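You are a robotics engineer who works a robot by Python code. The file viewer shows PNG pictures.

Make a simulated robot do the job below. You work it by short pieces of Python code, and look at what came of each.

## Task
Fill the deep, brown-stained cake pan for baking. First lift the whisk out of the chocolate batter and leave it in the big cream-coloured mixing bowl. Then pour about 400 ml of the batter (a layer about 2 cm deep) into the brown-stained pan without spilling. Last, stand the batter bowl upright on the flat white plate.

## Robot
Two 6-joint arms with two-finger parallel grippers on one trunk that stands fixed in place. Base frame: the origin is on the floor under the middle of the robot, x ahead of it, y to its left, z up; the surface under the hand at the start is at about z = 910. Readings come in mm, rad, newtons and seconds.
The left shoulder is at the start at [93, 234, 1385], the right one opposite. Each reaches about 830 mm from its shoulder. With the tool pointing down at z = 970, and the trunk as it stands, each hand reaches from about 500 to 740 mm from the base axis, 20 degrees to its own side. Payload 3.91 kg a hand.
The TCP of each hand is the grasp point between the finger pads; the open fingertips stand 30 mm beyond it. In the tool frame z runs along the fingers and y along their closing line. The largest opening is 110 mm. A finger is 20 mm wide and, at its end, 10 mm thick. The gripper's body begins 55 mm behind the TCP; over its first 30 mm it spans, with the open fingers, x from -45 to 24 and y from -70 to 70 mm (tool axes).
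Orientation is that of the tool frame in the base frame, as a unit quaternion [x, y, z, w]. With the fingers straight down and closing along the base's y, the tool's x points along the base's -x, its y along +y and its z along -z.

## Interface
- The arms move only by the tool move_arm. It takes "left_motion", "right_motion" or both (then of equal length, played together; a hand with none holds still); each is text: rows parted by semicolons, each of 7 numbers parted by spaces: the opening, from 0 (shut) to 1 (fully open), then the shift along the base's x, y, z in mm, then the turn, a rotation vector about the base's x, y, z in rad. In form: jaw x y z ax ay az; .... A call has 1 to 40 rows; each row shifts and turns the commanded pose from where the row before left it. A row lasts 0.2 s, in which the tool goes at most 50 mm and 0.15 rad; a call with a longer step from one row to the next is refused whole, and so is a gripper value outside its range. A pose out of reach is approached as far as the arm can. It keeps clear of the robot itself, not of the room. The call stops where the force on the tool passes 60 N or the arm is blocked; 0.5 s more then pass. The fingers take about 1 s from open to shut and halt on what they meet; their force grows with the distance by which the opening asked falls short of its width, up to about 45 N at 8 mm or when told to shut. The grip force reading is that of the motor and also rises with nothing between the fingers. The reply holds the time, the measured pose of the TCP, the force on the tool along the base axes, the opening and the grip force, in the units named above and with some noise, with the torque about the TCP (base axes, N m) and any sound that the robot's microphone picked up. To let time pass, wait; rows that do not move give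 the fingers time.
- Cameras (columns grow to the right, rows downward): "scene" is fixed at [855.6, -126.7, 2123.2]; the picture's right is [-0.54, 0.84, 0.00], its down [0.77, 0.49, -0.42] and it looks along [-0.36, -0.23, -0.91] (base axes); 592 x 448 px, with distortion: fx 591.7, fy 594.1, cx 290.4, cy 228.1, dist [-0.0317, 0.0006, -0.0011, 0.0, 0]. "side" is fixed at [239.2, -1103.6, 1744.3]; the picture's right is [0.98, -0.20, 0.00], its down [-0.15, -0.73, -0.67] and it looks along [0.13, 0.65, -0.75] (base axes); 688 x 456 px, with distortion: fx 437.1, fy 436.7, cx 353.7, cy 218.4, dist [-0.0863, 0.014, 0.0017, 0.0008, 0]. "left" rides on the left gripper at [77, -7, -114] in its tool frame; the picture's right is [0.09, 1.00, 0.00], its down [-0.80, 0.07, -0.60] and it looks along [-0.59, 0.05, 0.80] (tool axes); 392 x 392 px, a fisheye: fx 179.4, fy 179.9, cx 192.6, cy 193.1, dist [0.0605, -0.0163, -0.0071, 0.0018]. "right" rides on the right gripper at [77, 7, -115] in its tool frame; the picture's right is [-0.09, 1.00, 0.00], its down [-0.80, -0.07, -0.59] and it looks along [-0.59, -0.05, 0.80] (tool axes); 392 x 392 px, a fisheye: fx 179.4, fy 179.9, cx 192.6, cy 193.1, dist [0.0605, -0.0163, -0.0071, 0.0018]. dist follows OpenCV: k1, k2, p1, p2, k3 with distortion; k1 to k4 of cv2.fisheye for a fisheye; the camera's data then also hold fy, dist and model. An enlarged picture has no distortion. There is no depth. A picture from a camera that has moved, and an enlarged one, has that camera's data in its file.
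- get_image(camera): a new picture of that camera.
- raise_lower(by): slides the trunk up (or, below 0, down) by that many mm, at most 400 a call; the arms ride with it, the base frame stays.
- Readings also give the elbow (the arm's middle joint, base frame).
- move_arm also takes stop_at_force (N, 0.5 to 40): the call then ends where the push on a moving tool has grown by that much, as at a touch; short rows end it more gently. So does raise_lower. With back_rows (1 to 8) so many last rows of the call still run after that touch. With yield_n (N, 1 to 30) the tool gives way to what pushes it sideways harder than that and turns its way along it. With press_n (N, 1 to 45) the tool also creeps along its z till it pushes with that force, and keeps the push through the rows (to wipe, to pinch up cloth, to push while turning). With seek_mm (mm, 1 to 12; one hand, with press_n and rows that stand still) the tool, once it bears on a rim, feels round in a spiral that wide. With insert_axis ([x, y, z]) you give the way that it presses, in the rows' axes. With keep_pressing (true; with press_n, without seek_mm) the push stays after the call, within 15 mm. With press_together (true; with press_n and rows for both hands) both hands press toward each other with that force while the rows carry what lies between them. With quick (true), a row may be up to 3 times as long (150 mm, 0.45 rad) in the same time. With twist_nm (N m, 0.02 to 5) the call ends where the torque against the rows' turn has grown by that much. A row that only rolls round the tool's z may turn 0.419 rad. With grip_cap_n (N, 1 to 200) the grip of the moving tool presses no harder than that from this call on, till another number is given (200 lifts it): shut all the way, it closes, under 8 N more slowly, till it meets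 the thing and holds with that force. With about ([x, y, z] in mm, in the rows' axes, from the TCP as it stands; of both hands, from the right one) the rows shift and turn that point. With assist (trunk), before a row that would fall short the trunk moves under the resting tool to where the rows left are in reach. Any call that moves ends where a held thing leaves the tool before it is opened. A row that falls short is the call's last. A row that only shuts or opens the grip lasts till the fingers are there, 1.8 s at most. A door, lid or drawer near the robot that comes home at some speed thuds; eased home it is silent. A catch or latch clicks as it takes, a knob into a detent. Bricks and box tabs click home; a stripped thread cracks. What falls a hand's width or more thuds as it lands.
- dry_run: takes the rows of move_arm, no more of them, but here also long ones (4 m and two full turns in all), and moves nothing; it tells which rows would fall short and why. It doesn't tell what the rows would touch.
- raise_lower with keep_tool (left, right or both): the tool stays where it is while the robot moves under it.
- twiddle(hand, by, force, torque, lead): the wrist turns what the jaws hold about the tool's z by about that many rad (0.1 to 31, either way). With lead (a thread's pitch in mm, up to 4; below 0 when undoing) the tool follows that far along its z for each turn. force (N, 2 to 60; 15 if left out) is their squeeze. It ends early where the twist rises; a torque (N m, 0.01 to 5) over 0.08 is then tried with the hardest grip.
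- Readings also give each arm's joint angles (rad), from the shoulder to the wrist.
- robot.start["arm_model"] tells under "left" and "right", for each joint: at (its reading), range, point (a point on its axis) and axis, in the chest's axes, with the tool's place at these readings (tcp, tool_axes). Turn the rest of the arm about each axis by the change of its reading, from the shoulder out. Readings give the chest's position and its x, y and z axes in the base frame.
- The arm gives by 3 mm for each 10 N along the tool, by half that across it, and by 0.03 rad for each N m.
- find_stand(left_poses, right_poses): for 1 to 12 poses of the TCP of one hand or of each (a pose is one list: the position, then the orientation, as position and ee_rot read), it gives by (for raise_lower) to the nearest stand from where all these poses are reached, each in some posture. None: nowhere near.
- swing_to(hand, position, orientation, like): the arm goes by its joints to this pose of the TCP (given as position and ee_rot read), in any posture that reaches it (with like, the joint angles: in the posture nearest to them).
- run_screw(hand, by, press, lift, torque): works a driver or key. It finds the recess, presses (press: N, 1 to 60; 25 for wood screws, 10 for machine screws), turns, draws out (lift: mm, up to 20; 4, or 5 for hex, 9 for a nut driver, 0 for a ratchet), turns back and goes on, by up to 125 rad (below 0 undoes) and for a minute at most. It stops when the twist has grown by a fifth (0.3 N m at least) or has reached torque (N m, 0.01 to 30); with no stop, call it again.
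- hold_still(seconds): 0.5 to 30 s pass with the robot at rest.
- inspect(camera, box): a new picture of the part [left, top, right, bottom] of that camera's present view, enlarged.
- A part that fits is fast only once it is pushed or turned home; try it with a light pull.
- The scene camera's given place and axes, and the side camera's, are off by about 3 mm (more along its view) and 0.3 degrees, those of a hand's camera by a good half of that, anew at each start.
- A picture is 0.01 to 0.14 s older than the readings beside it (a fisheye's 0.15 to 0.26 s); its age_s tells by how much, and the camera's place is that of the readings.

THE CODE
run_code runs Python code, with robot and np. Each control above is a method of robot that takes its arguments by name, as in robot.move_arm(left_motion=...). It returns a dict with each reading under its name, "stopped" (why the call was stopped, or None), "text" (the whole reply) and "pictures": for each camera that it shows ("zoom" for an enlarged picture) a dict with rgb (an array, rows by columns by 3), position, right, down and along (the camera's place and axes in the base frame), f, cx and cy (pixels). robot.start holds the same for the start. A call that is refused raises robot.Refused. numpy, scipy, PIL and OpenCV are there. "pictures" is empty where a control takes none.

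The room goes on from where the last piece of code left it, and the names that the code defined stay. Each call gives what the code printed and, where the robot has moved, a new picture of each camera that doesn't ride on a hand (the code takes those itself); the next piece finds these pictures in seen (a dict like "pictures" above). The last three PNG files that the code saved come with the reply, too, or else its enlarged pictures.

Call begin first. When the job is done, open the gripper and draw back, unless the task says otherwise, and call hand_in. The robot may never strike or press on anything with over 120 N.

Request:
begin()

```text
The code runs in /workdir/runs/start0.
clock: 0.0
left_position: [640.5, 234.7, 1057.1]
left_ee_rot: [0.001, 1.0, 0.0, -0.001]
left_contact_force: [1.0, 0.2, 1.0]
left_wrist_torque: [0.01, -0.04, 0.02]
left_opening: 110.0
left_gripper_force: 0.1
left_joint angles: [0.817, 0.183, 0.0, 1.148, 0.22, -1.943, 0.131]
left_elbow: [360.8, 266.3, 1160.8]
right_position: [395.9, -421.4, 1285.0]
right_ee_rot: [-0.001, 1.0, 0.0, 0.0]
right_contact_force: [1.0, -0.5, -0.9]
right_wrist_torque: [0.03, 0.01, 0.01]
right_opening: 110.1
right_gripper_force: 0.0
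right_joint angles: [-0.278, 2.398, 0.0, 2.018, 2.257, -0.986, 0.283]
right_elbow: [146.4, -477.0, 1627.8]
trunk travel left (down, up): [-875.0, 65.0]
chest position: [7.3, -3.1, 1380.1]
chest axes: [[1.0, 0.0002, -0.0041], [-0.0002, 1.0, 0.0011], [0.0041, -0.0011, 1.0]]
at 0 s; pictures: scene, side
```

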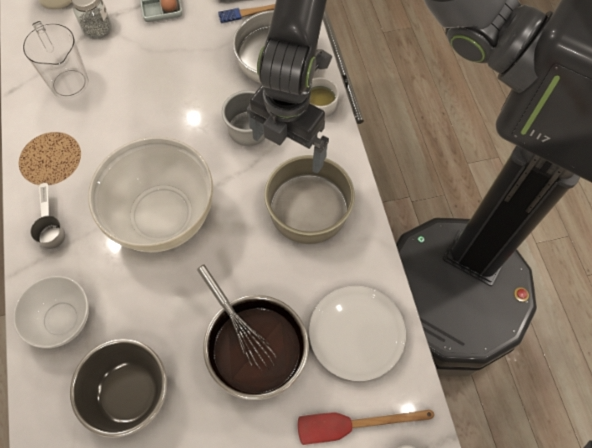

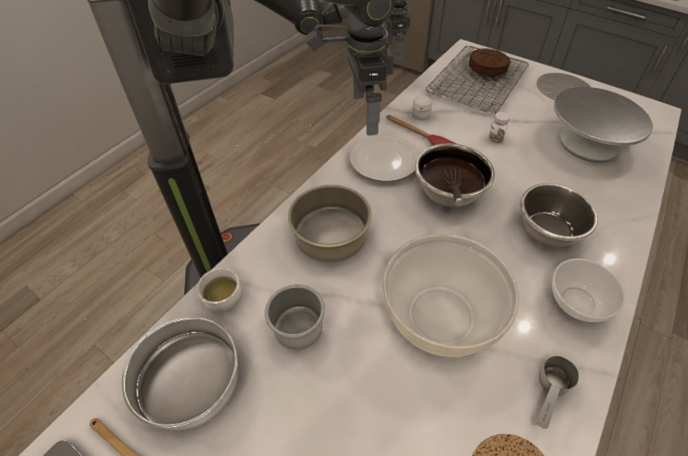

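```python
import numpy as np, cv2
from PIL import Image
print(robot.start.keys())
for k,v in robot.start['pictures'].items():
    print(k,{a:(b if a!='rgb' else b.shape) for a,b in v.items()})
print(robot.start['arm_model'])
def save(p,name,s=1):
    im=Image.fromarray(np.asarray(p['rgb']).astype(np.uint8))
    if s!=1: im=im.resize((int(im.width*s),int(im.height*s)),Image.LANCZOS)
    im.save(name)
r=robot.inspect(camera='scene',box=[180,240,420,420]); z1=r['pictures']['zoom']; save(z1,'z1.png')
print({a:(b if a!='rgb' else b.shape) for a,b in z1.items()})
r=robot.inspect(camera='side',box=[330,110,530,240]); z2=r['pictures']['zoom']; save(z2,'z2.png')
r=robot.inspect(camera='side',box=[100,160,400,440]); z3=r['pictures']['zoom']; save(z3,'z3.png')
```

```text
dict_keys(['stopped', 'text', 'clock', 'left_position', 'left_ee_rot', 'left_contact_force', 'left_wrist_torque', 'left_opening', 'left_gripper_force', 'left_joint angles', 'left_elbow', 'right_position', 'right_ee_rot', 'right_contact_force', 'right_wrist_torque', 'right_opening', 'right_gripper_force', 'right_joint angles', 'right_elbow', 'trunk travel left (down, up)', 'chest position', 'chest axes', 'pictures', 'arm_model'])
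scene {'position': array([ 855.6, -126.7, 2123.2]), 'right': array([-0.5355,  0.8445,  0.    ]), 'down': array([ 0.7652,  0.4851, -0.4233]), 'along': array([-0.3575, -0.2267, -0.906 ]), 'f': 591.7, 'cx': 290.4, 'cy': 228.1, 'fy': 594.1, 'dist': array([-0.0317,  0.0006, -0.0011,  0.    ,  0.    ]), 'model': 'radial', 'age_s': 0.108, 'rgb': (448, 592, 3)}
right {'position': array([ 318.4, -415.7, 1399.6]), 'right': array([ 8.630e-02,  9.963e-01, -2.000e-04]), 'down': array([ 0.8009, -0.0693,  0.5948]), 'along': array([ 0.5926, -0.0515, -0.8039]), 'f': 179.4, 'cx': 192.6, 'cy': 193.1, 'fy': 179.9, 'dist': array([ 0.0605, -0.0163, -0.0071,  0.0018]), 'model': 'fisheye', 'age_s': 0.159, 'rgb': (392, 392, 3)}
left {'position': array([ 563.8,  226.8, 1172.1]), 'right': array([-0.0886,  0.9961,  0.0017]), 'down': array([0.8014, 0.0701, 0.594 ]), 'along': array([ 0.5915,  0.054 , -0.8045]), 'f': 179.4, 'cx': 192.6, 'cy': 193.1, 'fy': 179.9, 'dist': array([ 0.0605, -0.0163, -0.0071,  0.0018]), 'model': 'fisheye', 'age_s': 0.186, 'rgb': (392, 392, 3)}
side {'position': array([  239.2, -1103.6,  1744.3]), 'right': array([ 0.9806, -0.1958,  0.    ]), 'down': array([-0.1461, -0.7319, -0.6655]), 'along': array([ 0.1303,  0.6526, -0.7464]), 'f': 437.1, 'cx': 353.7, 'cy': 218.4, 'fy': 436.7, 'dist': array([-0.0863,  0.014 ,  0.0017,  0.0008,  0.    ]), 'model': 'radial', 'age_s': 0.089, 'rgb': (456, 688, 3)}
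{'left': {'at': [0.81681, 0.18413, 0.0, 1.1479, 0.21956, -1.9422, 0.1309], 'range': [[-1.15192, 2.96706], [-0.40143, 2.56563], [0.0, 0.0], [0.03491, 2.51327], [-2.86234, 2.86234], [-2.00713, 2.00713], [-3.00197, 3.00197]], 'point': [[74.4, 166.5, 0.3], [87.0, 235.2, 5.6], [163.6, 246.2, -65.3], [356.2, 268.1, -216.6], [449.4, 260.3, -200.4], [631.0, 236.5, -127.5], [631.4, 236.4, -182.5]], 'axis': [[0.001, -0.9692, -0.2463], [0.6817, -0.1796, 0.7093], [0.0, 0.0, 0.0], [-0.0472, -0.9782, -0.2023], [-0.9212, 0.1209, -0.3697], [-0.1302, -0.9915, 0.0001], [-0.0072, 0.0011, 1.0]], 'slides': [False, False, False, False, False, False, False], 'tcp': [632.4, 236.2, -317.5], 'tool_axes': [[-1.0, -0.0004, -0.0072], [-0.0004, 1.0, -0.0011], [0.0072, -0.0011, -1.0]]}, 'right': {'at': [-0.27768, 2.39738, 0.0, 2.01725, 2.25636, -0.98698, 0.28344], 'range': [[-1.15192, 2.96706], [-0.40143, 2.56563], [0.0, 0.0], [0.03491, 2.51327], [-2.86234, 2.86234], [-2.00713, 2.00713], [-3.00197, 3.00197]], 'point': [[74.4, -163.5, 0.7], [69.6, -233.3, 1.4], [85.0, -304.9, 76.6], [140.2, -473.2, 247.0], [225.8, -464.5, 207.1], [384.6, -418.6, 99.5], [385.0, -418.7, 44.5]], 'axis': [[-0.001, -0.9686, 0.2485], [-0.9628, 0.0681, 0.2616], [0.0, 0.0, 0.0], [0.2271, 0.7284, 0.6464], [0.8052, 0.2329, -0.5454], [0.2803, -0.9599, 0.0039], [0.0078, -0.0018, -1.0]], 'slides': [False, False, False, False, False, False, False], 'tcp': [386.1, -418.9, -90.5], 'tool_axes': [[-1.0, -0.0006, -0.0078], [-0.0006, 1.0, -0.0018], [0.0078, -0.0018, -1.0]]}}
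{'position': array([ 855.6, -126.7, 2123.2]), 'right': array([-0.5355,  0.8445,  0.    ]), 'down': array([ 0.7652,  0.4851, -0.4233]), 'along': array([-0.3575, -0.2267, -0.906 ]), 'f': 1451.3, 'cx': 272.2, 'cy': -25.2, 'age_s': 0.108, 'rgb': (450, 592, 3)}
at 0 s; pictures: z1.png, z2.png, z3.png
```

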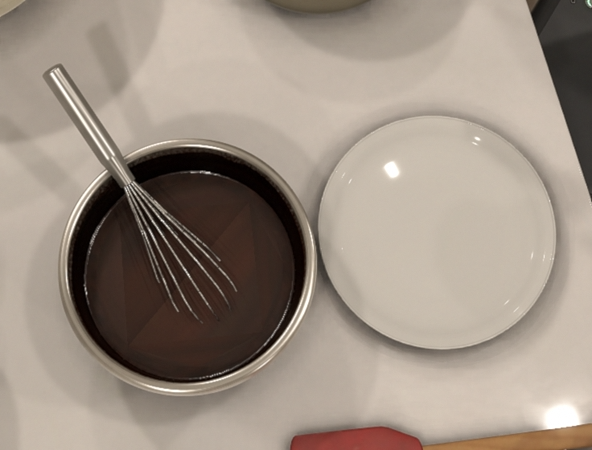

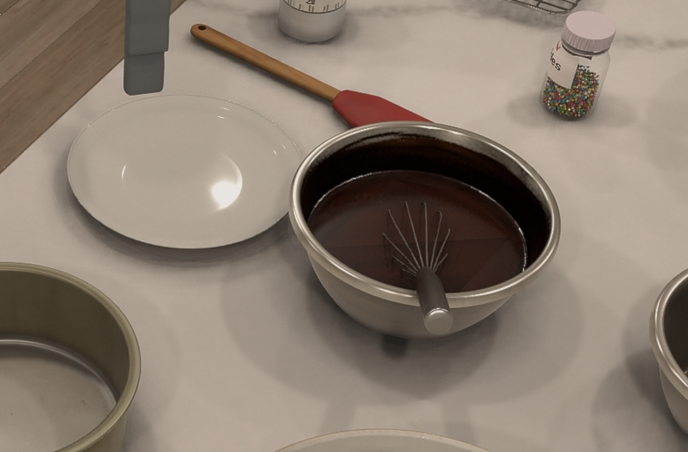

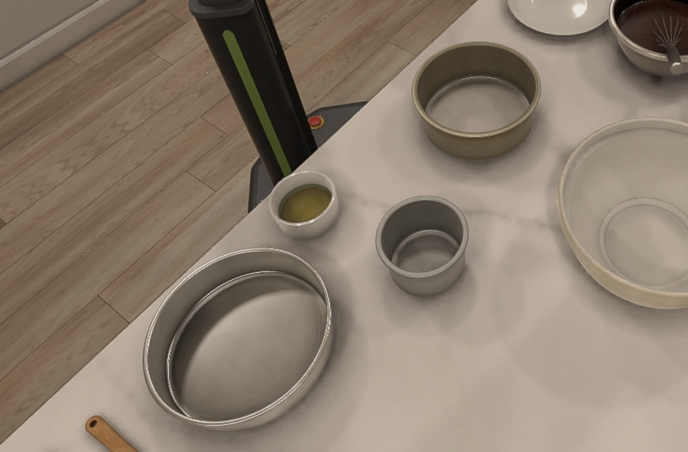

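```python
from scipy.spatial.transform import Rotation as Rot
from scipy.optimize import least_squares
def proj(p,P):
    P=np.atleast_2d(np.asarray(P,float)); d=P-p['position']
    x=d@p['right']; y=d@p['down']; z=d@p['along']
    fx=p['f']; fy=p.get('fy',fx); m=p.get('model')
    if m=='fisheye':
        r=np.hypot(x,y); th=np.arctan2(r,z); k=p['dist']
        td=th*(1+k[0]*th**2+k[1]*th**4+k[2]*th**6+k[3]*th**8)
        a=x/np.maximum(r,1e-9)*td; b=y/np.maximum(r,1e-9)*td
    else:
        a=x/z;b=y/z
        if m=='radial':
            k1,k2,p1,p2,k3=p['dist']; r2=a*a+b*b; s=1+k1*r2+k2*r2**2+k3*r2**3
            a,b=a*s+2*p1*a*b+p2*(r2+2*a*a), b*s+p1*(r2+2*b*b)+2*p2*a*b
    return np.stack([p['cx']+fx*a,p['cy']+fy*b],1)
def ray(p,uv):
    uv=np.atleast_2d(np.asarray(uv,float)); fx=p['f']; fy=p.get('fy',fx); m=p.get('model')
    K=np.array([[fx,0,p['cx']],[0,fy,p['cy']],[0,0,1.]])
    if m=='fisheye':
        a=(uv[:,0]-p['cx'])/fx; b=(uv[:,1]-p['cy'])/fy; td=np.hypot(a,b); th=td.copy(); k=p['dist']
        for i in range(30): th=td/(1+k[0]*th**2+k[1]*th**4+k[2]*th**6+k[3]*th**8)
        s=np.sin(th)/np.maximum(td,1e-9); v=np.stack([a*s,b*s,np.cos(th)],1)
    else:
        n=cv2.undistortPoints(uv.reshape(-1,1,2),K,np.asarray(p['dist']) if m=='radial' else None).reshape(-1,2)
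        v=np.c_[n,np.ones(len(n))]
    d=v@np.array([p['right'],p['down'],p['along']]); return d/np.linalg.norm(d,axis=1,keepdims=True)
def onz(p,uv,z):
    d=ray(p,uv); t=(z-p['position'][2])/d[:,2]; return p['position']+d*t[:,None]
def tri(*obs):
    A=np.zeros((3,3));b=np.zeros(3)
    for p,uv in obs:
        d=ray(p,uv)[0]; M=np.eye(3)-np.outer(d,d); A+=M; b+=M@p['position']
    X=np.linalg.solve(A,b)
    return X,[float(np.linalg.norm(np.cross(X-p['position'],ray(p,uv)[0]))) for p,uv in obs]
np.set_printoptions(precision=3,suppress=True,linewidth=160)
S0=robot.start['pictures']['scene']; D0=robot.start['pictures']['side']
r=robot.inspect(camera='scene',box=[245,140,375,255]); z4=r['pictures']['zoom']; save(z4,'z1.png')
r=robot.inspect(camera='side',box=[270,175,400,270]); z5=r['pictures']['zoom']; save(z5,'z2.png')
a=np.hstack([robot.start['pictures']['left']['rgb'],robot.start['pictures']['right']['rgb']]); save({'rgb':a},'z3.png',2)
print('whisk end',tri((z1,(54,70)),(z2,(438,320))))
print('whisk neck',tri((z1,(128,183)),(z2,(426,272))))
```

```text
whisk end (array([ 596.407, -496.005, 1053.035]), [0.8534653870780847, 0.8534653870780652])
whisk neck (array([ 630.72 , -406.   , 1003.786]), [0.4212029709883828, 0.42120297098856563])
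at 0 s; pictures: z1.png, z2.png, z3.png
```

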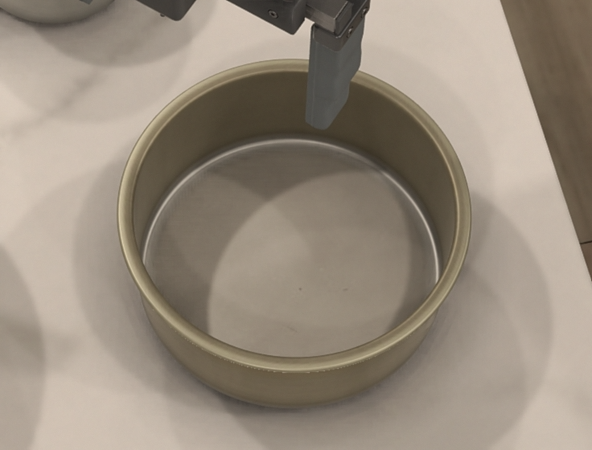

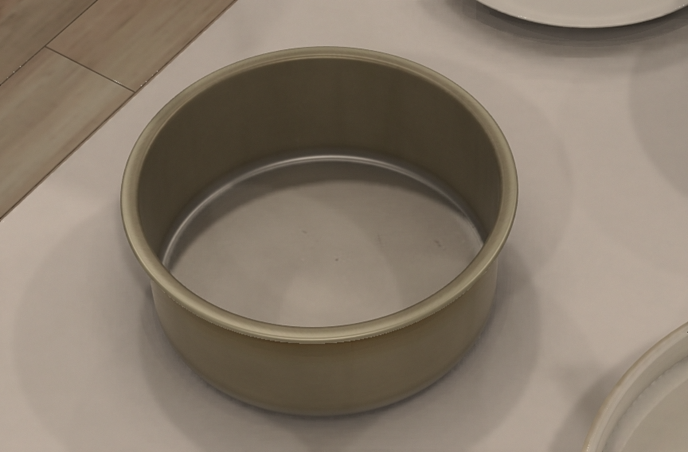

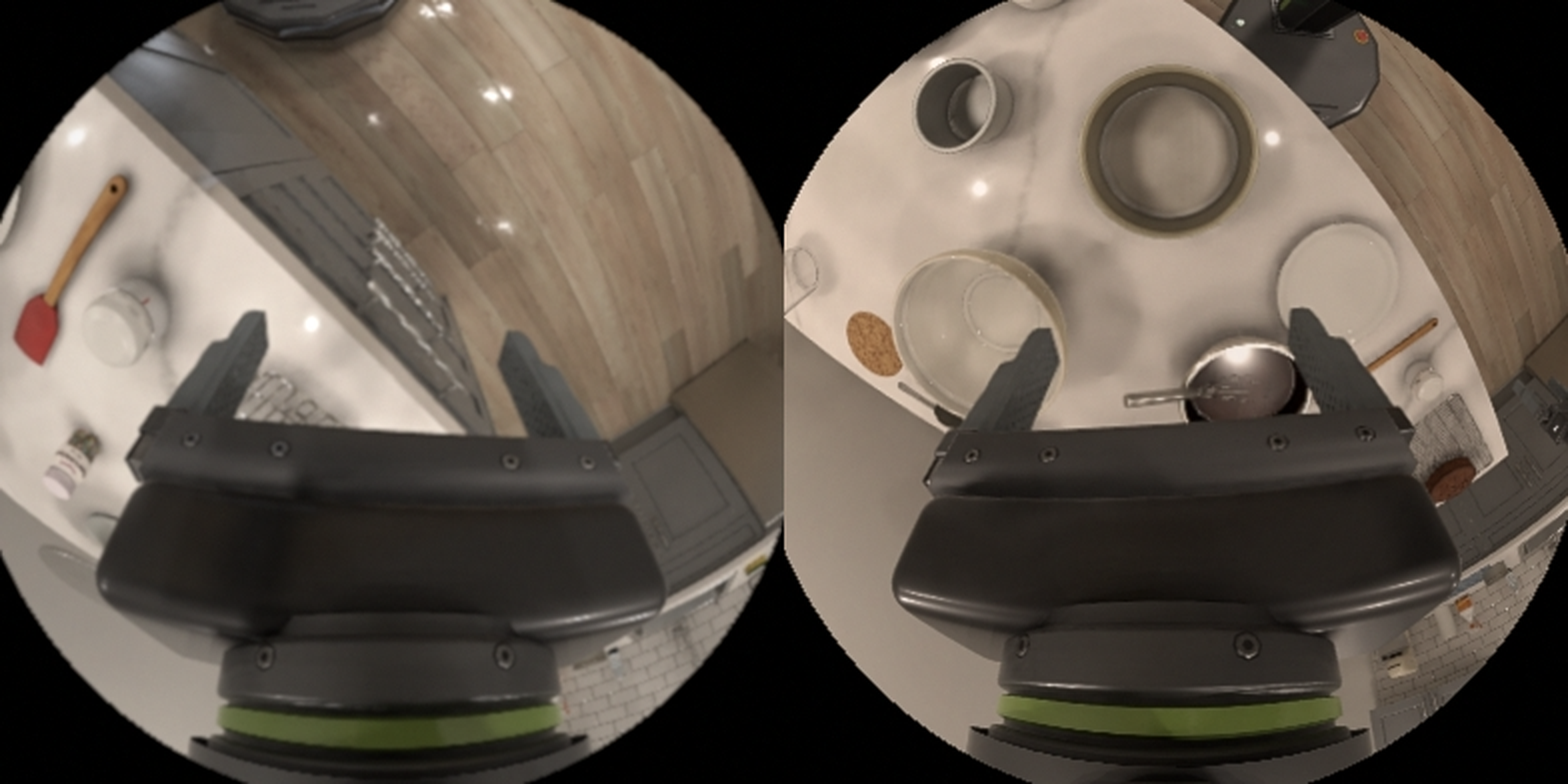

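```python
def circ(c,R,n=200,N=None):
    t=np.linspace(0,2*np.pi,n,endpoint=False)
    if N is None: e1=np.array([1.,0,0]); e2=np.array([0,1.,0])
    else:
        N=np.asarray(N)/np.linalg.norm(N); e1=np.cross(N,[0.3,0.2,1]); e1/=np.linalg.norm(e1); e2=np.cross(N,e1)
    return np.asarray(c)+R*(np.outer(np.cos(t),e1)+np.outer(np.sin(t),e2))
def fitcirc(obs,x0,fixz=None):
    def res(x):
        out=[]
        z=x[2] if fixz is None else fixz
        for p,pts in obs:
            P=onz(p,pts,z); out+=list(np.hypot(P[:,0]-x[0],P[:,1]-x[1])-x[3])
        if fixz is not None: out.append(x[2]-fixz)
        return out
    s=least_squares(res,x0); return s.x,np.round(s.fun,1)
def overlay(p,curves,name=None,s=2):
    im=cv2.resize(np.ascontiguousarray(p['rgb']).astype(np.uint8),None,fx=s,fy=s,interpolation=cv2.INTER_CUBIC)
    cols=[(0,255,0),(255,0,0),(0,128,255),(255,255,0),(255,0,255),(0,255,255)]
    for i,C in enumerate(curves):
        for u,v in proj(p,C):
            if abs(u)<5000 and abs(v)<5000: cv2.circle(im,(int(round((u+.5)*s-.5)),int(round((v+.5)*s-.5))),1,cols[i%6],-1)
    if name: Image.fromarray(im).save(name)
    return im
bowl,e=fitcirc([(z1,[(58,268),(185,139),(317,258),(190,394),(95,178),(280,175),(283,355),(96,357)]),(z2,[(290,200),(405,121),(561,228),(450,306),(330,138),(520,160),(330,270),(530,279)])],[650,-350,1000,100]);print('bowl',bowl,e)
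pan,e=fitcirc([(z4,[(117,215),(295,59),(471,215),(295,372),(170,100),(420,103),(180,334),(420,326)]),(z5,[(121,200),(325,46),(518,190),(320,343),(180,93),(460,85),(190,306),(455,299)])],[400,-400,980,90]);print('pan',pan,e)
plate,e=fitcirc([(z1,[(319,230),(435,115),(556,235),(440,349),(352,150),(520,148),(355,315),(523,313)]),(z2,[(67,168),(190,95),(190,248),(100,116),(270,119),(100,220),(270,226)])],[500,-200,930,100]);print('plate',plate,e)
cream,e=fitcirc([(S0,[(89,197),(152,138),(213,187),(150,247),(108,155),(195,152)]),(D0,[(383,285),(447,235),(519,298),(455,348),(402,248),(500,256)])],[550,-650,1020,130]);print('cream',cream,e)
cs=[circ(x[:3],x[3]) for x in (bowl,pan,plate,cream)]
overlay(S0,cs,'z1.png');overlay(D0,cs,'z2.png');overlay(robot.start['pictures']['right'],cs,'z3.png',3)
```

```text
bowl [ 656.595 -331.751  995.629  101.905] [-0.5 -0.5 -0.1 -1.2  0.4 -0.2  1.7 -2.  -2.6  1.8  0.9  2.3  0.1 -0.3  0.6 -0.5]
pan [ 318.194 -419.544  991.443   97.878] [-1.2  0.1  0.8 -0.   0.3  2.6 -0.7  0.2 -1.3 -0.3  0.3  1.2 -1.4  0.4 -1.9  1. ]
plate [ 511.362 -182.972  936.652   98.727] [-0.9  1.3  0.9  0.4 -1.8  3.9  1.3 -1.5 -0.8 -1.4  0.6 -1.9  1.5 -1.7  0.2]
cream [ 510.914 -692.467 1038.442  128.921] [-1.8  0.2  2.6  0.5  2.5 -1.1  1.2 -2.2 -0.5 -1.7 -2.1  2.5]
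at 0 s; pictures: z1.png, z2.png, z3.png
```

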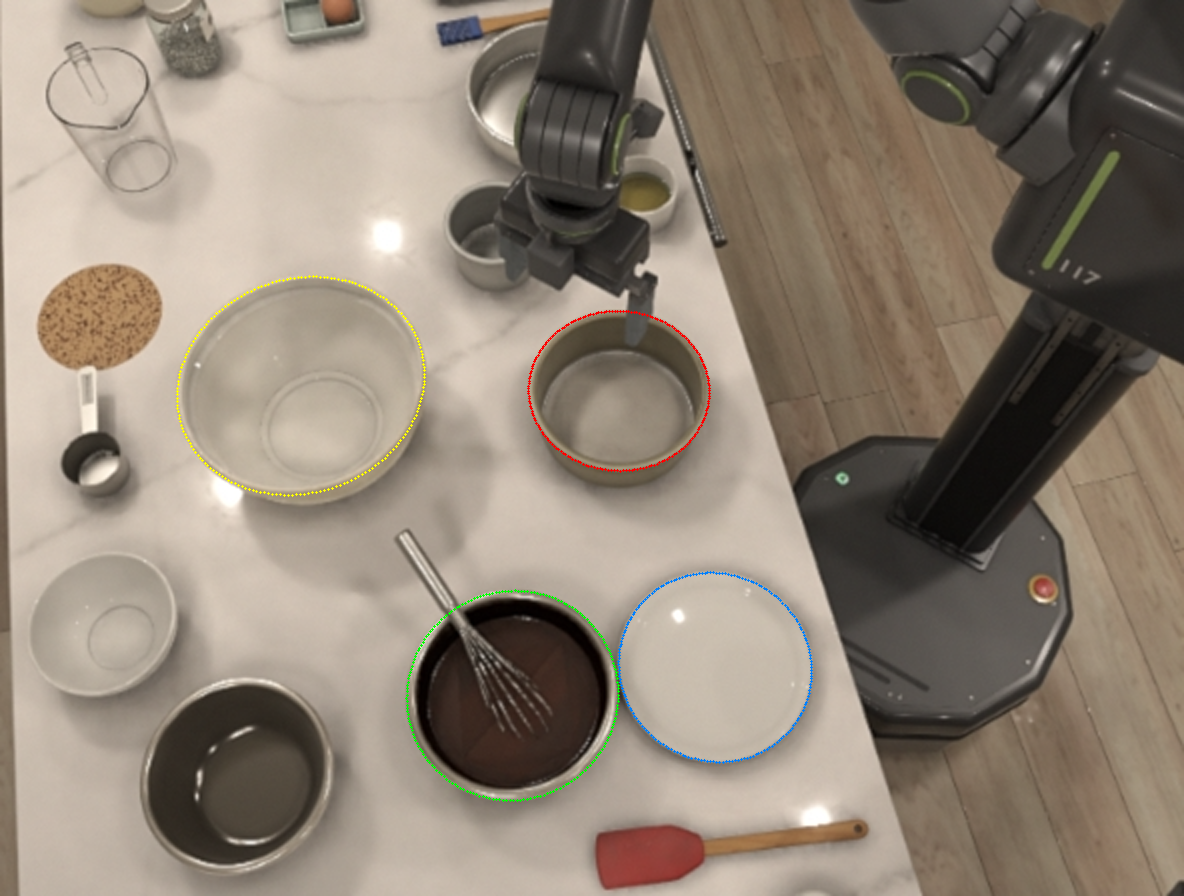

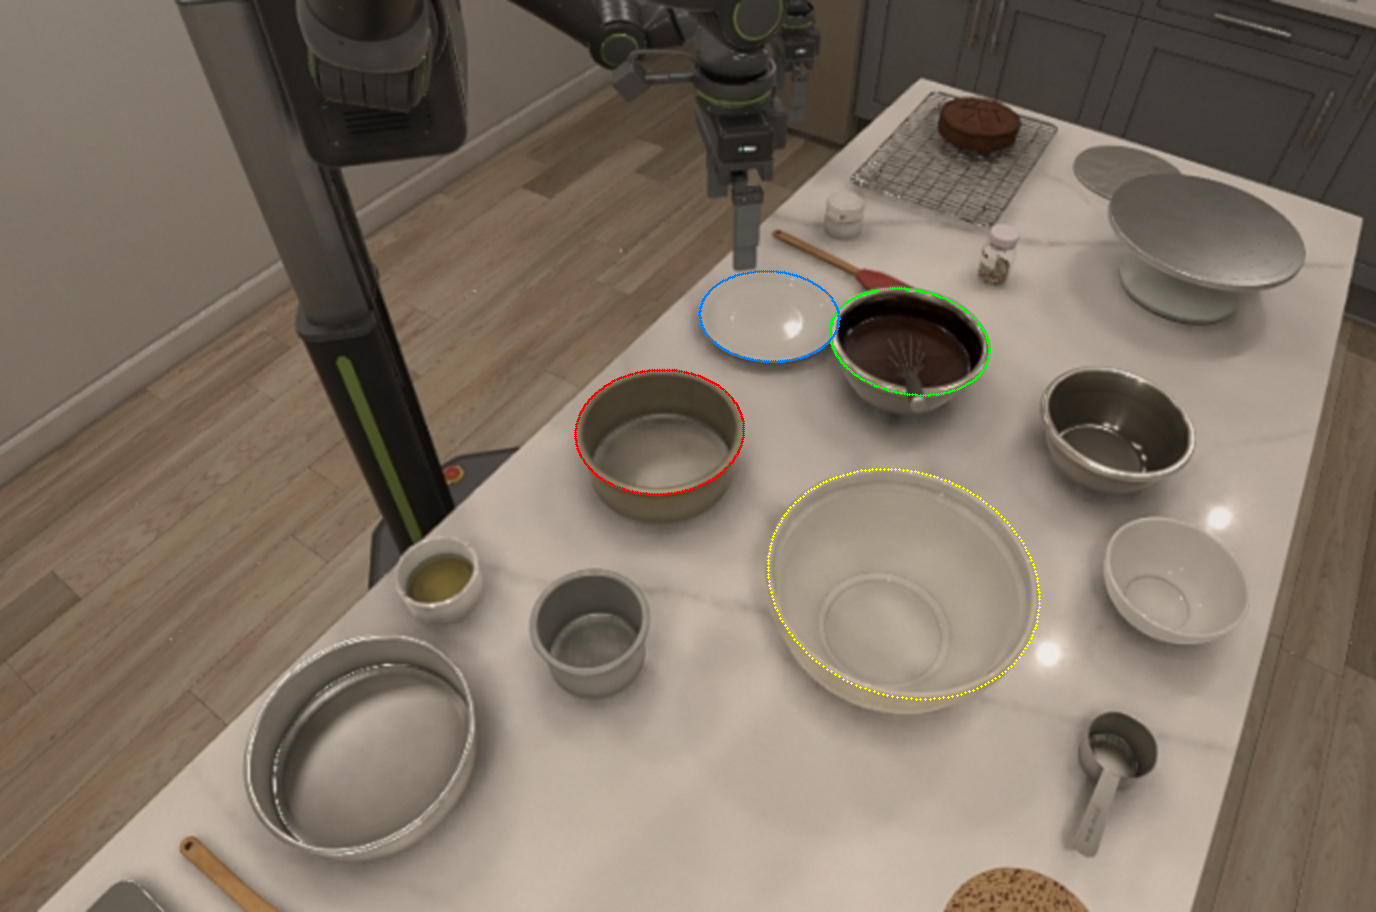

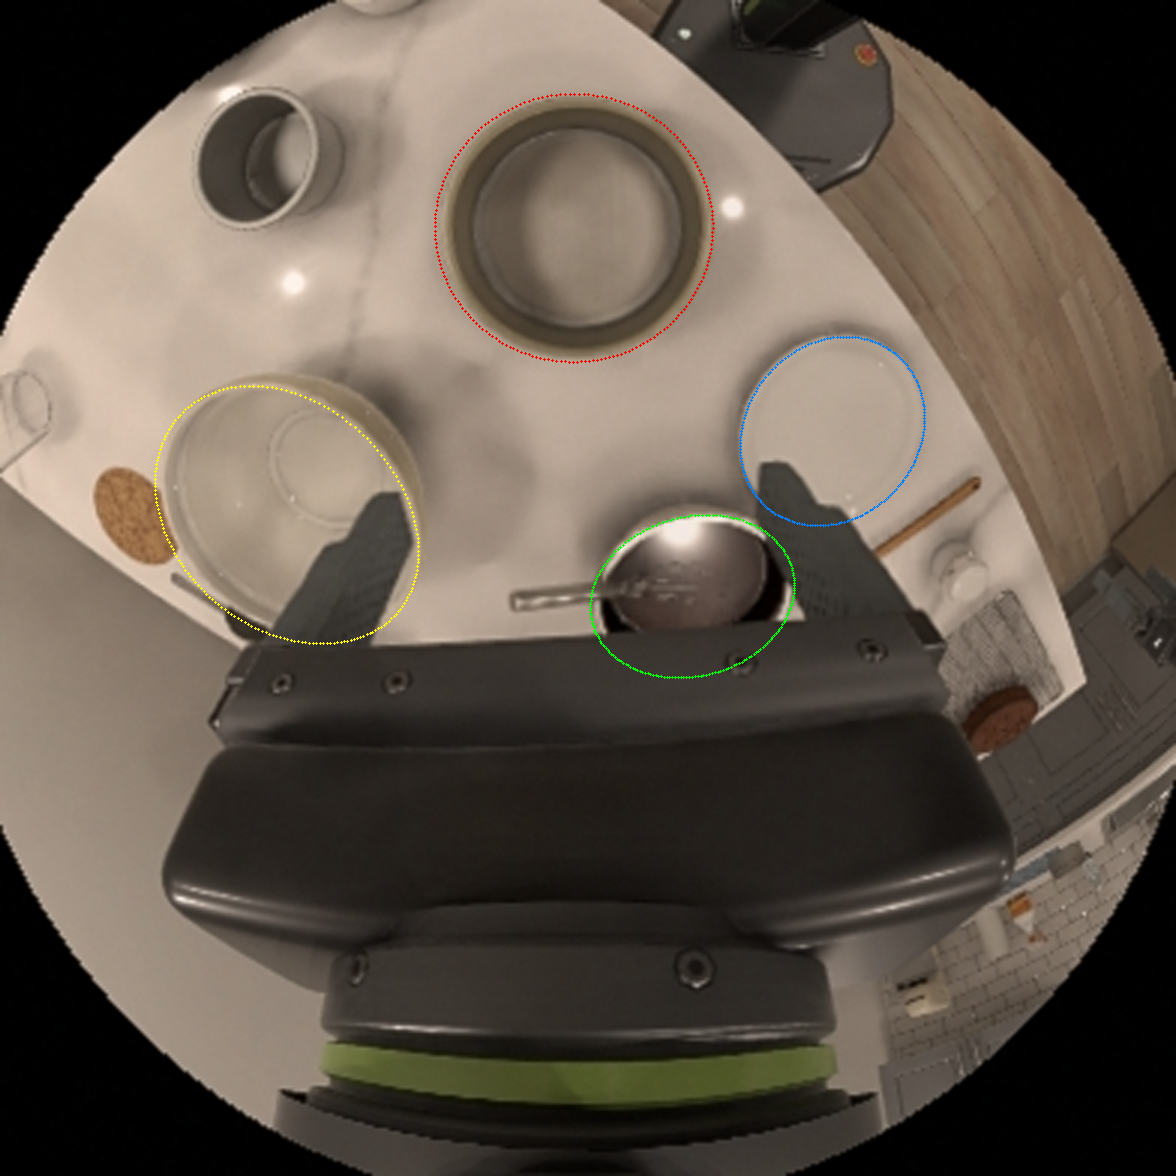

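```python
AM=robot.start['arm_model']
def fk(q,hand='right',chest=None,full=False):
    m=AM[hand]; R=np.eye(3); t=np.zeros(3); pts=[]
    for i in range(7):
        ax=np.array(m['axis'][i]); p=np.array(m['point'][i]); pts.append(R@p+t)
        if np.linalg.norm(ax)<.5: continue
        Ri=Rot.from_rotvec(ax/np.linalg.norm(ax)*(q[i]-m['at'][i])).as_matrix()
        t=t+R@(p-Ri@p); R=R@Ri
    P=R@np.array(m['tcp'])+t; Rt=R@np.array(m['tool_axes']).T
    c=np.array(last['chest position']) if chest is None else np.array(chest); A=np.array(last['chest axes']).T
    if full: return A@P+c,A@Rt,np.array([A@x+c for x in pts])
    return A@P+c,A@Rt
last=robot.hold_still(seconds=2); print(last['text'])
print(fk(last['right_joint angles']))
def pose(r=None,hand='right'):
    r=last if r is None else r
    return np.array(r[hand+'_position'],float),Rot.from_quat(r[hand+'_ee_rot']).as_matrix()
def ik(P,R,q0,hand='right',chest=None):
    idx=[0,1,3,4,5,6]; rg=np.array(AM[hand]['range'])[idx]
    def f(x):
        q=np.zeros(7);q[idx]=x; p,r=fk(q,hand,chest)
        return np.r_[p-P,300*Rot.from_matrix(r@R.T).as_rotvec()]
    x0=np.clip(np.array(q0)[idx],rg[:,0]+1e-3,rg[:,1]-1e-3)
    s=least_squares(f,x0,bounds=(rg[:,0],rg[:,1]),max_nfev=60); q=np.zeros(7);q[idx]=s.x
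    return q,np.linalg.norm(s.fun),np.min(np.minimum(s.x-rg[:,0],rg[:,1]-s.x))
RD=np.diag([-1.,1,-1])
def Rz(d): return Rot.from_euler('z',d,degrees=True).as_matrix()
def rows_between(P0,R0,P1,R1,jaw,step=30,astep=0.1,smooth=True,n=None):
    d=np.asarray(P1,float)-P0; w=Rot.from_matrix(R1@R0.T).as_rotvec()
    if n is None:
        n=max(np.linalg.norm(d)/step,np.linalg.norm(w)/astep)
        n=int(np.ceil(max(n*(1.57 if smooth else 1),1)))
    s=np.linspace(0,1,n+1)
    if smooth: s=(1-np.cos(np.pi*s))/2
    return [[jaw,*(d*k),*(w*k)] for k in np.diff(s)]
def txt(rows): return '; '.join(' '.join(f'{v:.5f}' for v in r) for r in rows)
Wend=np.array([596.4,-496,1053.]); Wneck=np.array([630.7,-406,1003.8])
Rw=Rz(69.2)@RD
P0,R0=pose()
print(robot.dry_run(right_motion=txt(rows_between(P0,R0,[610,-460,1170],Rw,1)))['text'])
print(ik(np.array([610,-460,1030]),Rw,last['right_joint angles']))
```

```text
clock: 2.0
left_position: [640.1, 234.8, 1057.4]
left_ee_rot: [0.001, 1.0, 0.0, -0.001]
left_contact_force: [-0.8, 0.9, 0.0]
left_mean force: [0.01, 0.09, 0.22]
left_wrist_torque: [-0.01, -0.01, 0.0]
left_opening: 110.0
left_gripper_force: 0.1
left_joint angles: [0.817, 0.183, 0.0, 1.15, 0.218, -1.944, 0.131]
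left_elbow: [360.8, 266.3, 1160.8]
right_position: [395.8, -421.8, 1284.8]
right_ee_rot: [-0.002, 1.0, 0.001, -0.001]
right_contact_force: [0.6, -0.3, -0.6]
right_mean force: [-0.16, 0.0, 0.26]
right_wrist_torque: [-0.01, 0.01, -0.01]
right_opening: 110.1
right_gripper_force: 0.1
right_joint angles: [-0.279, 2.398, 0.0, 2.016, 2.258, -0.988, 0.281]
right_elbow: [146.4, -477.0, 1627.8]
trunk travel left (down, up): [-875.0, 65.0]
chest position: [7.3, -3.2, 1380.1]
chest axes: [[1.0, 0.0, -0.0041], [0.0, 1.0, 0.0011], [0.0041, -0.0011, 1.0]]
(array([ 392.947, -422.205, 1287.461]), array([[-1.   , -0.001,  0.002],
       [-0.001,  1.   , -0.001],
       [-0.002, -0.001, -1.   ]]))
right hand would fall short: row 6, 7, 8, 9, 10, 11, 12, 13, 14, 15, 16, 17, 18 (row 6: joint 2 at its end (1 is at the shoulder); short by 18.0 mm and 0.07 rad; the last pose is in reach with the trunk moved by 50.0 mm; with assist the robot looks for a place from which the rows are in reach)
(array([-1.011,  2.566,  0.   ,  1.691,  2.862, -0.301, -1.655]), np.float64(192.15572787554504), np.float64(4.440892098500626e-16))
at 2 s; pictures: scene, side
```

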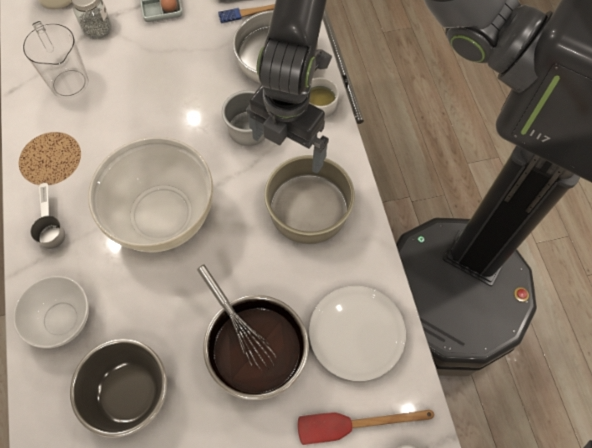

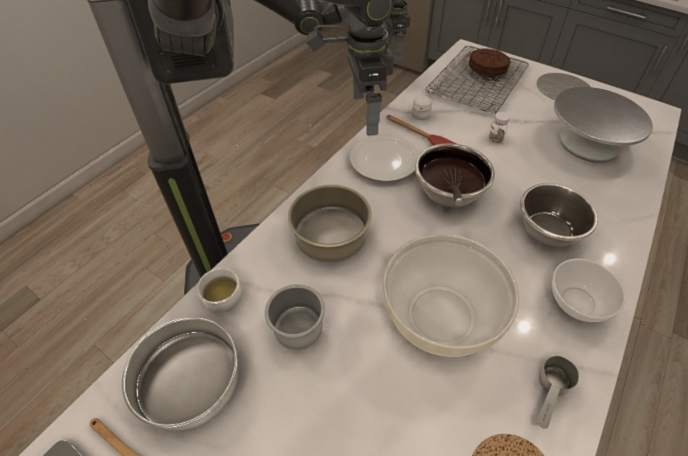

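```python
rng=np.random.default_rng(0)
def allik(P,R,hand='right',chest=None,n=40):
    rg=np.array(AM[hand]['range']); sols=[]
    for i in range(n):
        q,e,m=ik(np.array(P,float),R,rng.uniform(rg[:,0],rg[:,1]),hand,chest)
        if e<1 and not any(np.abs(q-s[0]).max()<.05 for s in sols): sols.append((q,m))
    return sols
import time
t=time.time()
for nm,P,R in [('now',P0,R0),('whisk',[610,-460,1030],Rw),('whisk up',[610,-460,1200],Rw),('cream',[480,-780,1080],Rw)]:
    print(nm)
    for q,m in allik(P,R,n=20): print('  ',q,round(m,2),fk(q,full=True)[2][3])
print(time.time()-t)
r=robot.inspect(camera='scene',box=[190,285,325,410]); z6=r['pictures']['zoom']; save(z6,'z1.png',2)
r=robot.inspect(camera='side',box=[400,135,510,215]); z7=r['pictures']['zoom']; save(z7,'z2.png',2)
```

```text
now
   [-0.305  2.419  0.     2.006 -0.859  0.967 -2.884] 0.12 [ 154.755 -471.502 1629.053]
   [-0.305  2.42   0.     2.005  2.284 -0.967  0.257] 0.15 [ 154.864 -471.32  1629.19 ]
whisk
   [ 0.723  0.588  0.     0.958  0.503 -1.748 -1.363] 0.26 [ 326.496 -406.036 1186.098]
   [ 0.722  0.588  0.     0.958 -2.639  1.748  1.779] 0.22 [ 326.445 -406.063 1186.061]
whisk up
cream
9.350136756896973
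at 2 s; pictures: z1.png, z2.png
```

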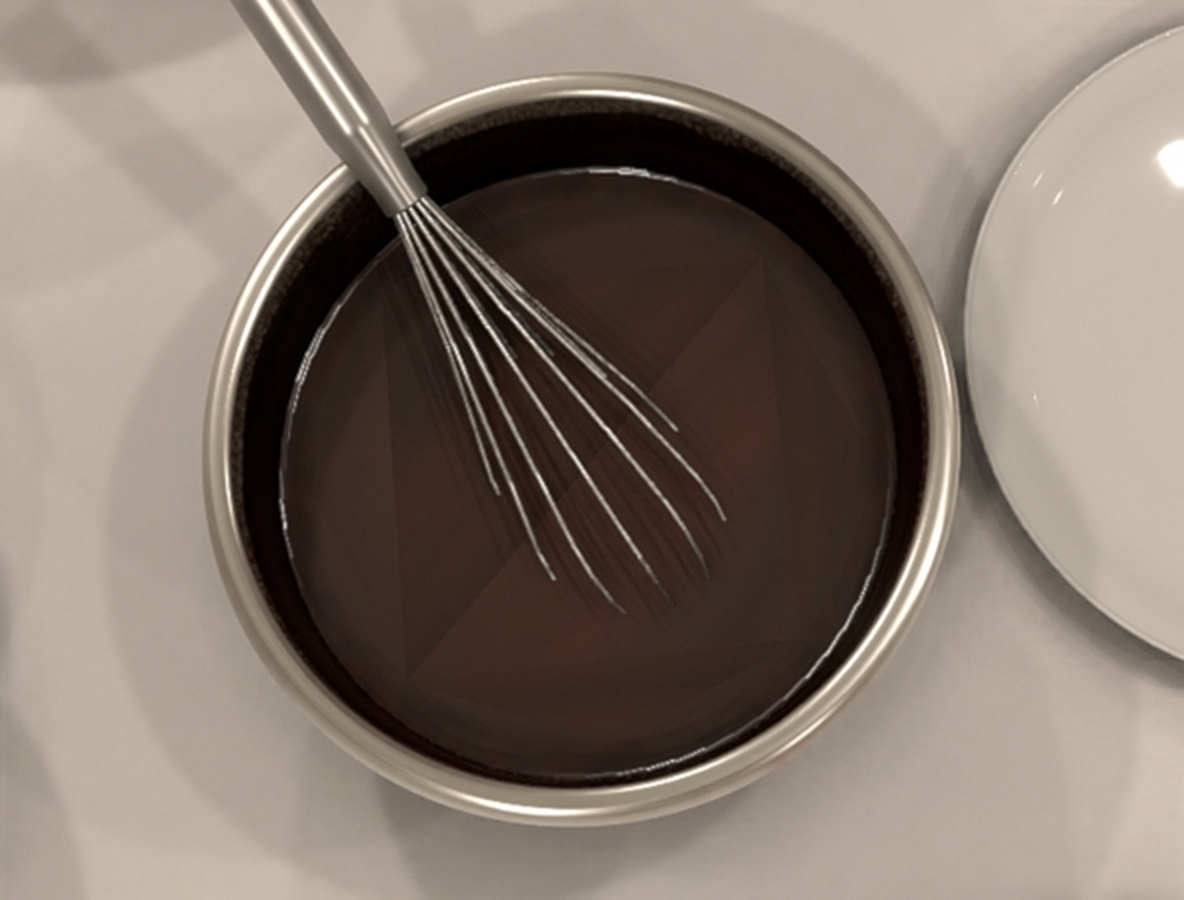

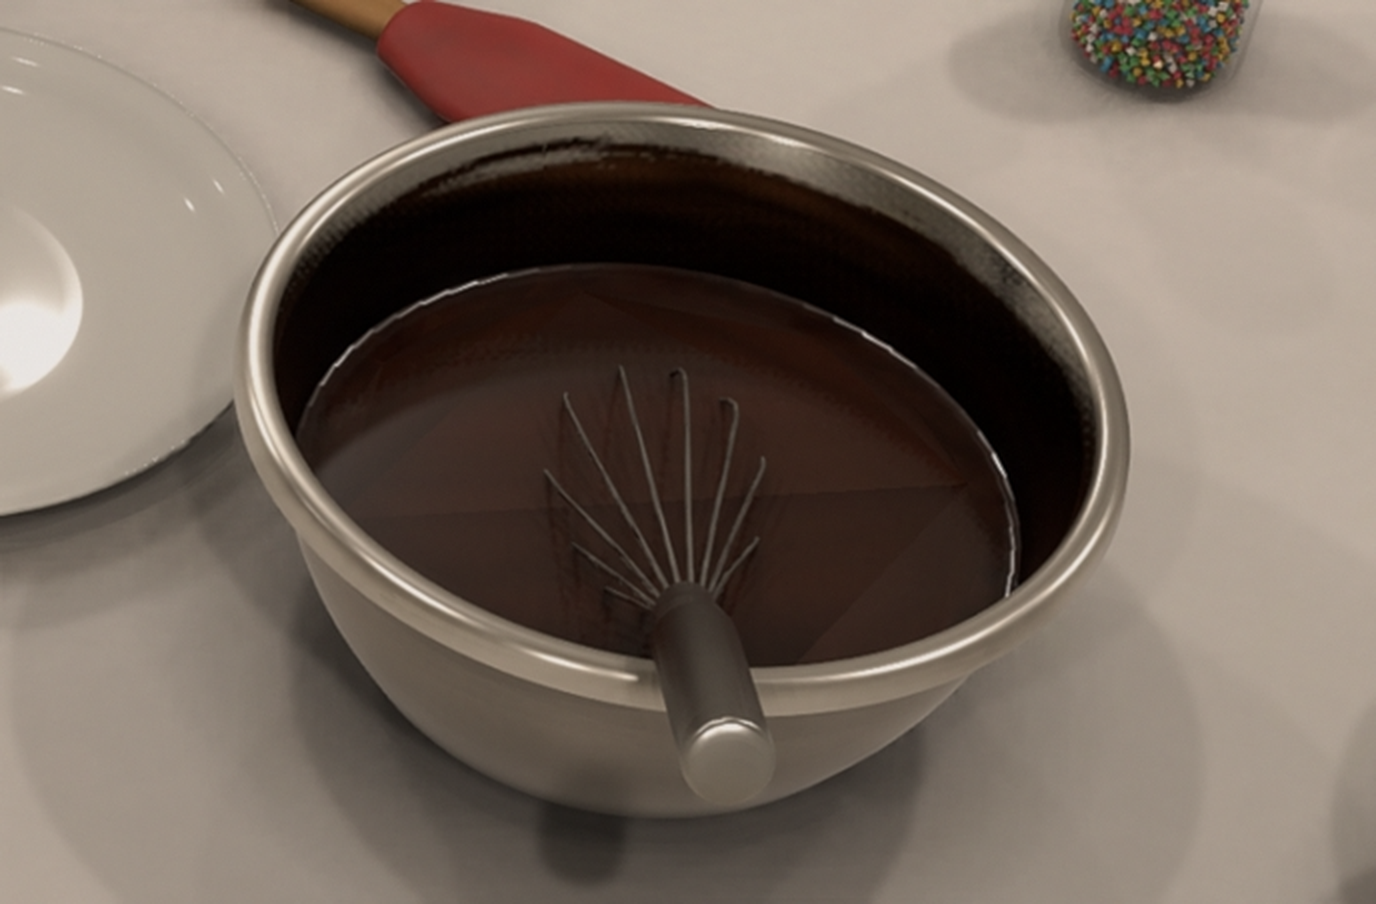

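```python
h=lambda L:[((u+.5)/2-.5,(v+.5)/2-.5) for u,v in L]
bat,e=fitcirc([(z6,h([(280,490),(610,169),(893,480),(580,778),(310,355),(810,680),(680,757),(870,590),(480,192),(780,238)])),(z7,h([(297,435),(600,262),(1018,540),(420,305),(860,333),(1000,465),(340,367),(520,271)]))],[650,-350,960,85]);print('batter',bat,e)
rimtop,e=fitcirc([(z6,h([(217,450),(600,89),(945,420),(570,812),(295,228),(810,728),(480,108),(915,570)])),(z7,h([(257,350),(680,117),(1108,500),(600,677),(830,677),(380,560),(950,190),(400,160)]))],[650,-350,990,95]);print('rimtop',rimtop,e)
# fast kinematics
def rod(a,t):
    K=np.array([[0,-a[2],a[1]],[a[2],0,-a[0]],[-a[1],a[0],0]]); return np.eye(3)+np.sin(t)*K+(1-np.cos(t))*K@K
IDX=[0,1,3,4,5,6]
KM={hd:dict(ax=[np.array(AM[hd]['axis'][i])/np.linalg.norm(AM[hd]['axis'][i]) for i in IDX],p=[np.array(AM[hd]['point'][i]) for i in IDX],at=np.array(AM[hd]['at'])[IDX],rg=np.array(AM[hd]['range'])[IDX],tcp=np.array(AM[hd]['tcp']),T=np.array(AM[hd]['tool_axes']).T) for hd in('left','right')}
def fk6(x,hd='right'):
    m=KM[hd];R=np.eye(3);t=np.zeros(3);ps=[];axs=[]
    for i in range(6):
        p=m['p'][i];ps.append(R@p+t);axs.append(R@m['ax'][i]);Ri=rod(m['ax'][i],x[i]-m['at'][i]);t=t+R@(p-Ri@p);R=R@Ri
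    return R@m['tcp']+t,R@m['T'],np.array(ps),np.array(axs)
def ik6(P,R,x0,cz=1380.,hd='right',it=25):
    c=np.array([7.3,-3.2,cz]);Pc=np.asarray(P,float)-c;x=np.array(x0,float)
    for k in range(it):
        p,r,ps,ax=fk6(x,hd);w=cv2.Rodrigues(R@r.T)[0].ravel();e=np.r_[Pc-p,300*w]
        if np.linalg.norm(e)<.3:break
        J=np.vstack([np.cross(ax,p-ps).T,300*ax.T]);dx=J.T@np.linalg.solve(J@J.T+25*np.eye(6),e)
        x=x+dx*min(1,.5/np.abs(dx).max())
    rg=KM[hd]['rg'];mg=np.minimum(x-rg[:,0],rg[:,1]-x)
    return x,np.linalg.norm(e),mg,ps+c
qA=np.array([0.723,0.588,0.958,0.503,-1.748,-1.363]);qB=np.array([-0.279,2.398,2.016,2.258,-0.988,0.281])
for cz in (1445,1380,1280,1180,1080):
  print('cz',cz)
  for nm,P,R in [('whisk',[610,-460,1030],Rw),('whisk up',[610,-460,1170],Rw),('cream up',[470,-740,1170],Rw),('cream',[470,-780,1080],Rw)]:
    for q in (qA,qB):
        x,e,mg,ps=ik6(P,R,q,cz,it=60); print('  ',nm,x,round(e,1),round(mg.min(),2))
```

```text
batter [ 657.302 -332.326  961.1     84.177] [-0.3  1.   0.7 -0.4 -0.8  0.8 -1.2  1.2  0.2 -0.2 -0.1  1.   0.4 -1.  -0.5  0.9 -1.7  0.1]
rimtop [ 658.744 -331.881  997.152   97.824] [-1.8  0.5  1.  -0.9 -0.   0.4 -0.6 -1.1 -0.3 -0.9 -0.3  3.3 -0.7 -1.2  3.2 -0.6]
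cz 1445
   whisk [ 0.712  0.533  0.77   0.458 -1.559 -1.42 ] 0.2 0.45
   whisk [-1.992  3.139  0.18   3.536 -1.08  -1.648] 0.2 -0.84
   whisk up [ 0.775  0.646  1.081  0.556 -1.925 -1.314] 0.1 0.08
   whisk up [-1.439  3.034  0.856  3.375 -0.944 -1.709] 0.1 -0.51
   cream up [ 0.794  1.089  0.384  0.733 -1.583 -1.997] 0.0 0.35
   cream up [-1.742  2.613  0.544  3.476 -1.157 -2.282] 36.7 -0.61
   cream [ 0.624  0.997  0.422  0.802 -1.55  -2.093] 89.2 0.39
   cream [-2.11   2.7    0.275  3.718 -1.261 -2.36 ] 142.8 -0.96
cz 1380
   whisk [ 0.719  0.586  0.956  0.502 -1.747 -1.363] 0.0 0.26
   whisk [-1.658  3.089  0.669  3.474 -0.927 -1.726] 0.0 -0.61
   whisk up [ 0.858  0.693  1.13   0.594 -2.057 -1.287] 0.0 -0.05
   whisk up [-1.286  2.991  0.925  3.285 -1.012 -1.671] 0.0 -0.43
   cream up [ 0.825  1.154  0.505  0.743 -1.734 -1.953] 0.0 0.27
   cream up [-1.578  2.553  0.569  3.323 -1.225 -2.231] 23.8 -0.46
   cream [ 0.636  1.069  0.533  0.818 -1.679 -2.047] 63.4 0.33
   cream [-2.063  2.639  0.18   3.662 -1.374 -2.312] 129.3 -0.91
cz 1280
   whisk [ 0.804  0.665  1.105  0.572 -1.978 -1.302] 0.0 0.03
   whisk [-1.377  3.016  0.89   3.34  -0.965 -1.695] 0.1 -0.48
   whisk up [ 1.035  0.745  1.114  0.607 -2.228 -1.284] 0.0 -0.22
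   whisk up [-1.103  2.944  0.909  3.178 -1.191 -1.619] 0.0 -0.38
   cream up [ 1.062  1.21   0.46   0.589 -1.895 -2.003] 0.2 0.11
   cream up [-1.591  2.515  0.192  3.317 -1.558 -2.17 ] 52.3 -0.45
   cream [ 1.277  1.131 -0.159  0.355 -1.502 -2.292] 52.2 -0.19
   cream [-1.933  2.57   0.032  3.584 -1.535 -2.292] 108.3 -0.78
cz 1180
   whisk [ 0.957  0.727  1.134  0.611 -2.164 -1.278] 0.1 -0.16
   whisk [-1.168  2.959  0.933  3.214 -1.109 -1.637] 0.0 -0.39
   whisk up [ 1.273  0.766  0.98   0.521 -2.349 -1.354] 0.1 -0.34
   whisk up [-1.009  2.926  0.729  3.13  -1.455 -1.597] 0.0 -0.36
   cream up [ 1.245  1.218  0.541  0.42  -2.121 -2.104] 18.0 -0.11
   cream up [-1.6    2.524 -0.145  3.297 -1.888 -2.225] 66.8 -0.45
   cream [ 1.493  1.178 -0.135  0.159 -1.651 -2.308] 64.5 -0.17
   cream [-1.808  2.531 -0.099  3.463 -1.743 -2.308] 105.5 -0.66
cz 1080
   whisk [ 1.17   0.761  1.049  0.571 -2.309 -1.316] 0.0 -0.3
   whisk [-1.033  2.929  0.826  3.141 -1.337 -1.601] 0.0 -0.36
   whisk up [ 1.592  0.755  0.669  0.297 -2.363 -1.511] 0.0 -0.36
   whisk up [-0.93   2.931  0.55   3.093 -1.7   -1.614] 8.3 -0.37
   cream up [ 1.522  1.168  0.501  0.089 -2.244 -2.323] 78.4 -0.24
   cream up [-1.479  2.56  -0.286  3.139 -2.084 -2.361] 109.4 -0.33
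   cream [ 1.588  1.186  0.047  0.022 -1.901 -2.365] 120.3 0.01
   cream [-1.666  2.531 -0.215  3.307 -1.936 -2.396] 128.4 -0.51
at 2 s; pictures: none, as the robot has not moved
```

```python
Z=np.array([0,0,1.])
def Ry(d): return Rot.from_euler('y',d,degrees=True).as_matrix()
def Rx(d): return Rot.from_euler('x',d,degrees=True).as_matrix()
# bowl frame: origin rim centre, +x toward the grasp, z up. pour toward -x
def grasp_in_bowl(alpha=15,beta=0,sgn=1,depth=2,r=97):
    a=np.radians(alpha); tz=np.array([-np.sin(a),0,-np.cos(a)]); ty=sgn*np.array([np.cos(a),0,-np.sin(a)]); tx=np.cross(ty,tz)
    R=np.c_[tx,ty,tz]@Ry(beta); return np.array([r,0,0.])+tz*depth,R
def tool_from_bowl(C,Rb,G): return C+Rb@G[0],Rb@G[1]
def pour_bowl(psi,th,lip):
    Rb=Rz(psi)@Ry(-th); return lip-Rb@np.array([-100.,0,0]),Rb
PAN=np.array([318.,-419.5,991]); BOWL=np.array([657.5,-332,997.])
def evalpose(P,R,cz,q0):
    best=None
    for j6 in (-2,0,2):
        q=np.array(q0);q[5]=j6
        x,e,mg,ps=ik6(P,R,q,cz,it=40)
        if e<1:
            x[5]=(x[5]+np.pi)%(2*np.pi)-np.pi; rg=KM['right']['rg'];mg=np.minimum(x-rg[:,0],rg[:,1]-x)
            return x,mg[:5].min(),ps
    return x,-9,ps
G=grasp_in_bowl()
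for cz in (1445,):
  for psi in range(0,360,30):
    u=Rz(psi)[:,0]; out=[]
    for C in (BOWL,BOWL+[0,0,130],np.array([511,-183,1005.])):
        x,m,ps=evalpose(*tool_from_bowl(C,Rz(psi),G),cz,qA); out.append(m)
    o2=[];o3=[]
    for th in (0,20,40,60):
        C,Rb=pour_bowl(psi,th,PAN+u*30+Z*(100-th*0.9))
        x,m,ps=evalpose(*tool_from_bowl(C,Rb,G),cz,qA); o2.append(m)
        x,m,ps=evalpose(*tool_from_bowl(C,Rb,G),cz,qB); o3.append(m)
    print(cz,psi,'pick,lift,plate',np.round(out,2),'pourA',np.round(o2,2),'pourB',np.round(o3,2))
```

```text
1445 0 pick,lift,plate [-9.   -9.    0.29] pourA [-0.06  0.07  0.4   0.26] pourB [-0.58 -0.63 -0.24  0.07]
1445 30 pick,lift,plate [-9.   -9.    0.25] pourA [-0.24 -0.12  0.28  0.27] pourB [-0.83 -1.05 -0.38  0.08]
1445 60 pick,lift,plate [-9.   -9.    0.18] pourA [-0.3  -0.35  0.13  0.27] pourB [-1.15 -1.85 -2.05 -1.61]
1445 90 pick,lift,plate [0.46 0.11 0.03] pourA [-0.2  -0.53  0.03  0.28] pourB [-1.61 -1.12 -1.93 -0.9 ]
1445 120 pick,lift,plate [ 0.42  0.04 -0.08] pourA [-0.42 -0.58 -0.04  0.29] pourB [-1.82 -1.01 -1.72 -0.33]
1445 150 pick,lift,plate [ 0.44  0.05 -0.06] pourA [-0.19 -0.27 -0.06  0.03] pourB [-0.19 -0.27 -0.03  0.04]
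1445 180 pick,lift,plate [0.5  0.14 0.17] pourA [-0.3  -9.   -9.   -0.31] pourB [-0.3  -9.   -9.    0.03]
1445 210 pick,lift,plate [0.56 0.25 0.29] pourA [-9.   -9.   -9.   -0.48] pourB [-9.   -9.   -9.    0.02]
1445 240 pick,lift,plate [0.59 0.27 0.28] pourA [-9.   -9.   -9.   -0.37] pourB [-9.   -9.   -9.    0.02]
1445 270 pick,lift,plate [-9.    0.34  0.23] pourA [ 0.59  0.71  0.53 -0.06] pourB [0.59 0.71 0.53 0.03]
1445 300 pick,lift,plate [-9.  -9.   0.2] pourA [0.22 0.4  0.52 0.26] pourB [-0.73 -0.18  0.15  0.04]
1445 330 pick,lift,plate [-9.   -9.    0.23] pourA [0.09 0.22 0.46 0.26] pourB [-0.61 -0.44 -0.07  0.05]
at 2 s; pictures: none, as the robot has not moved
```

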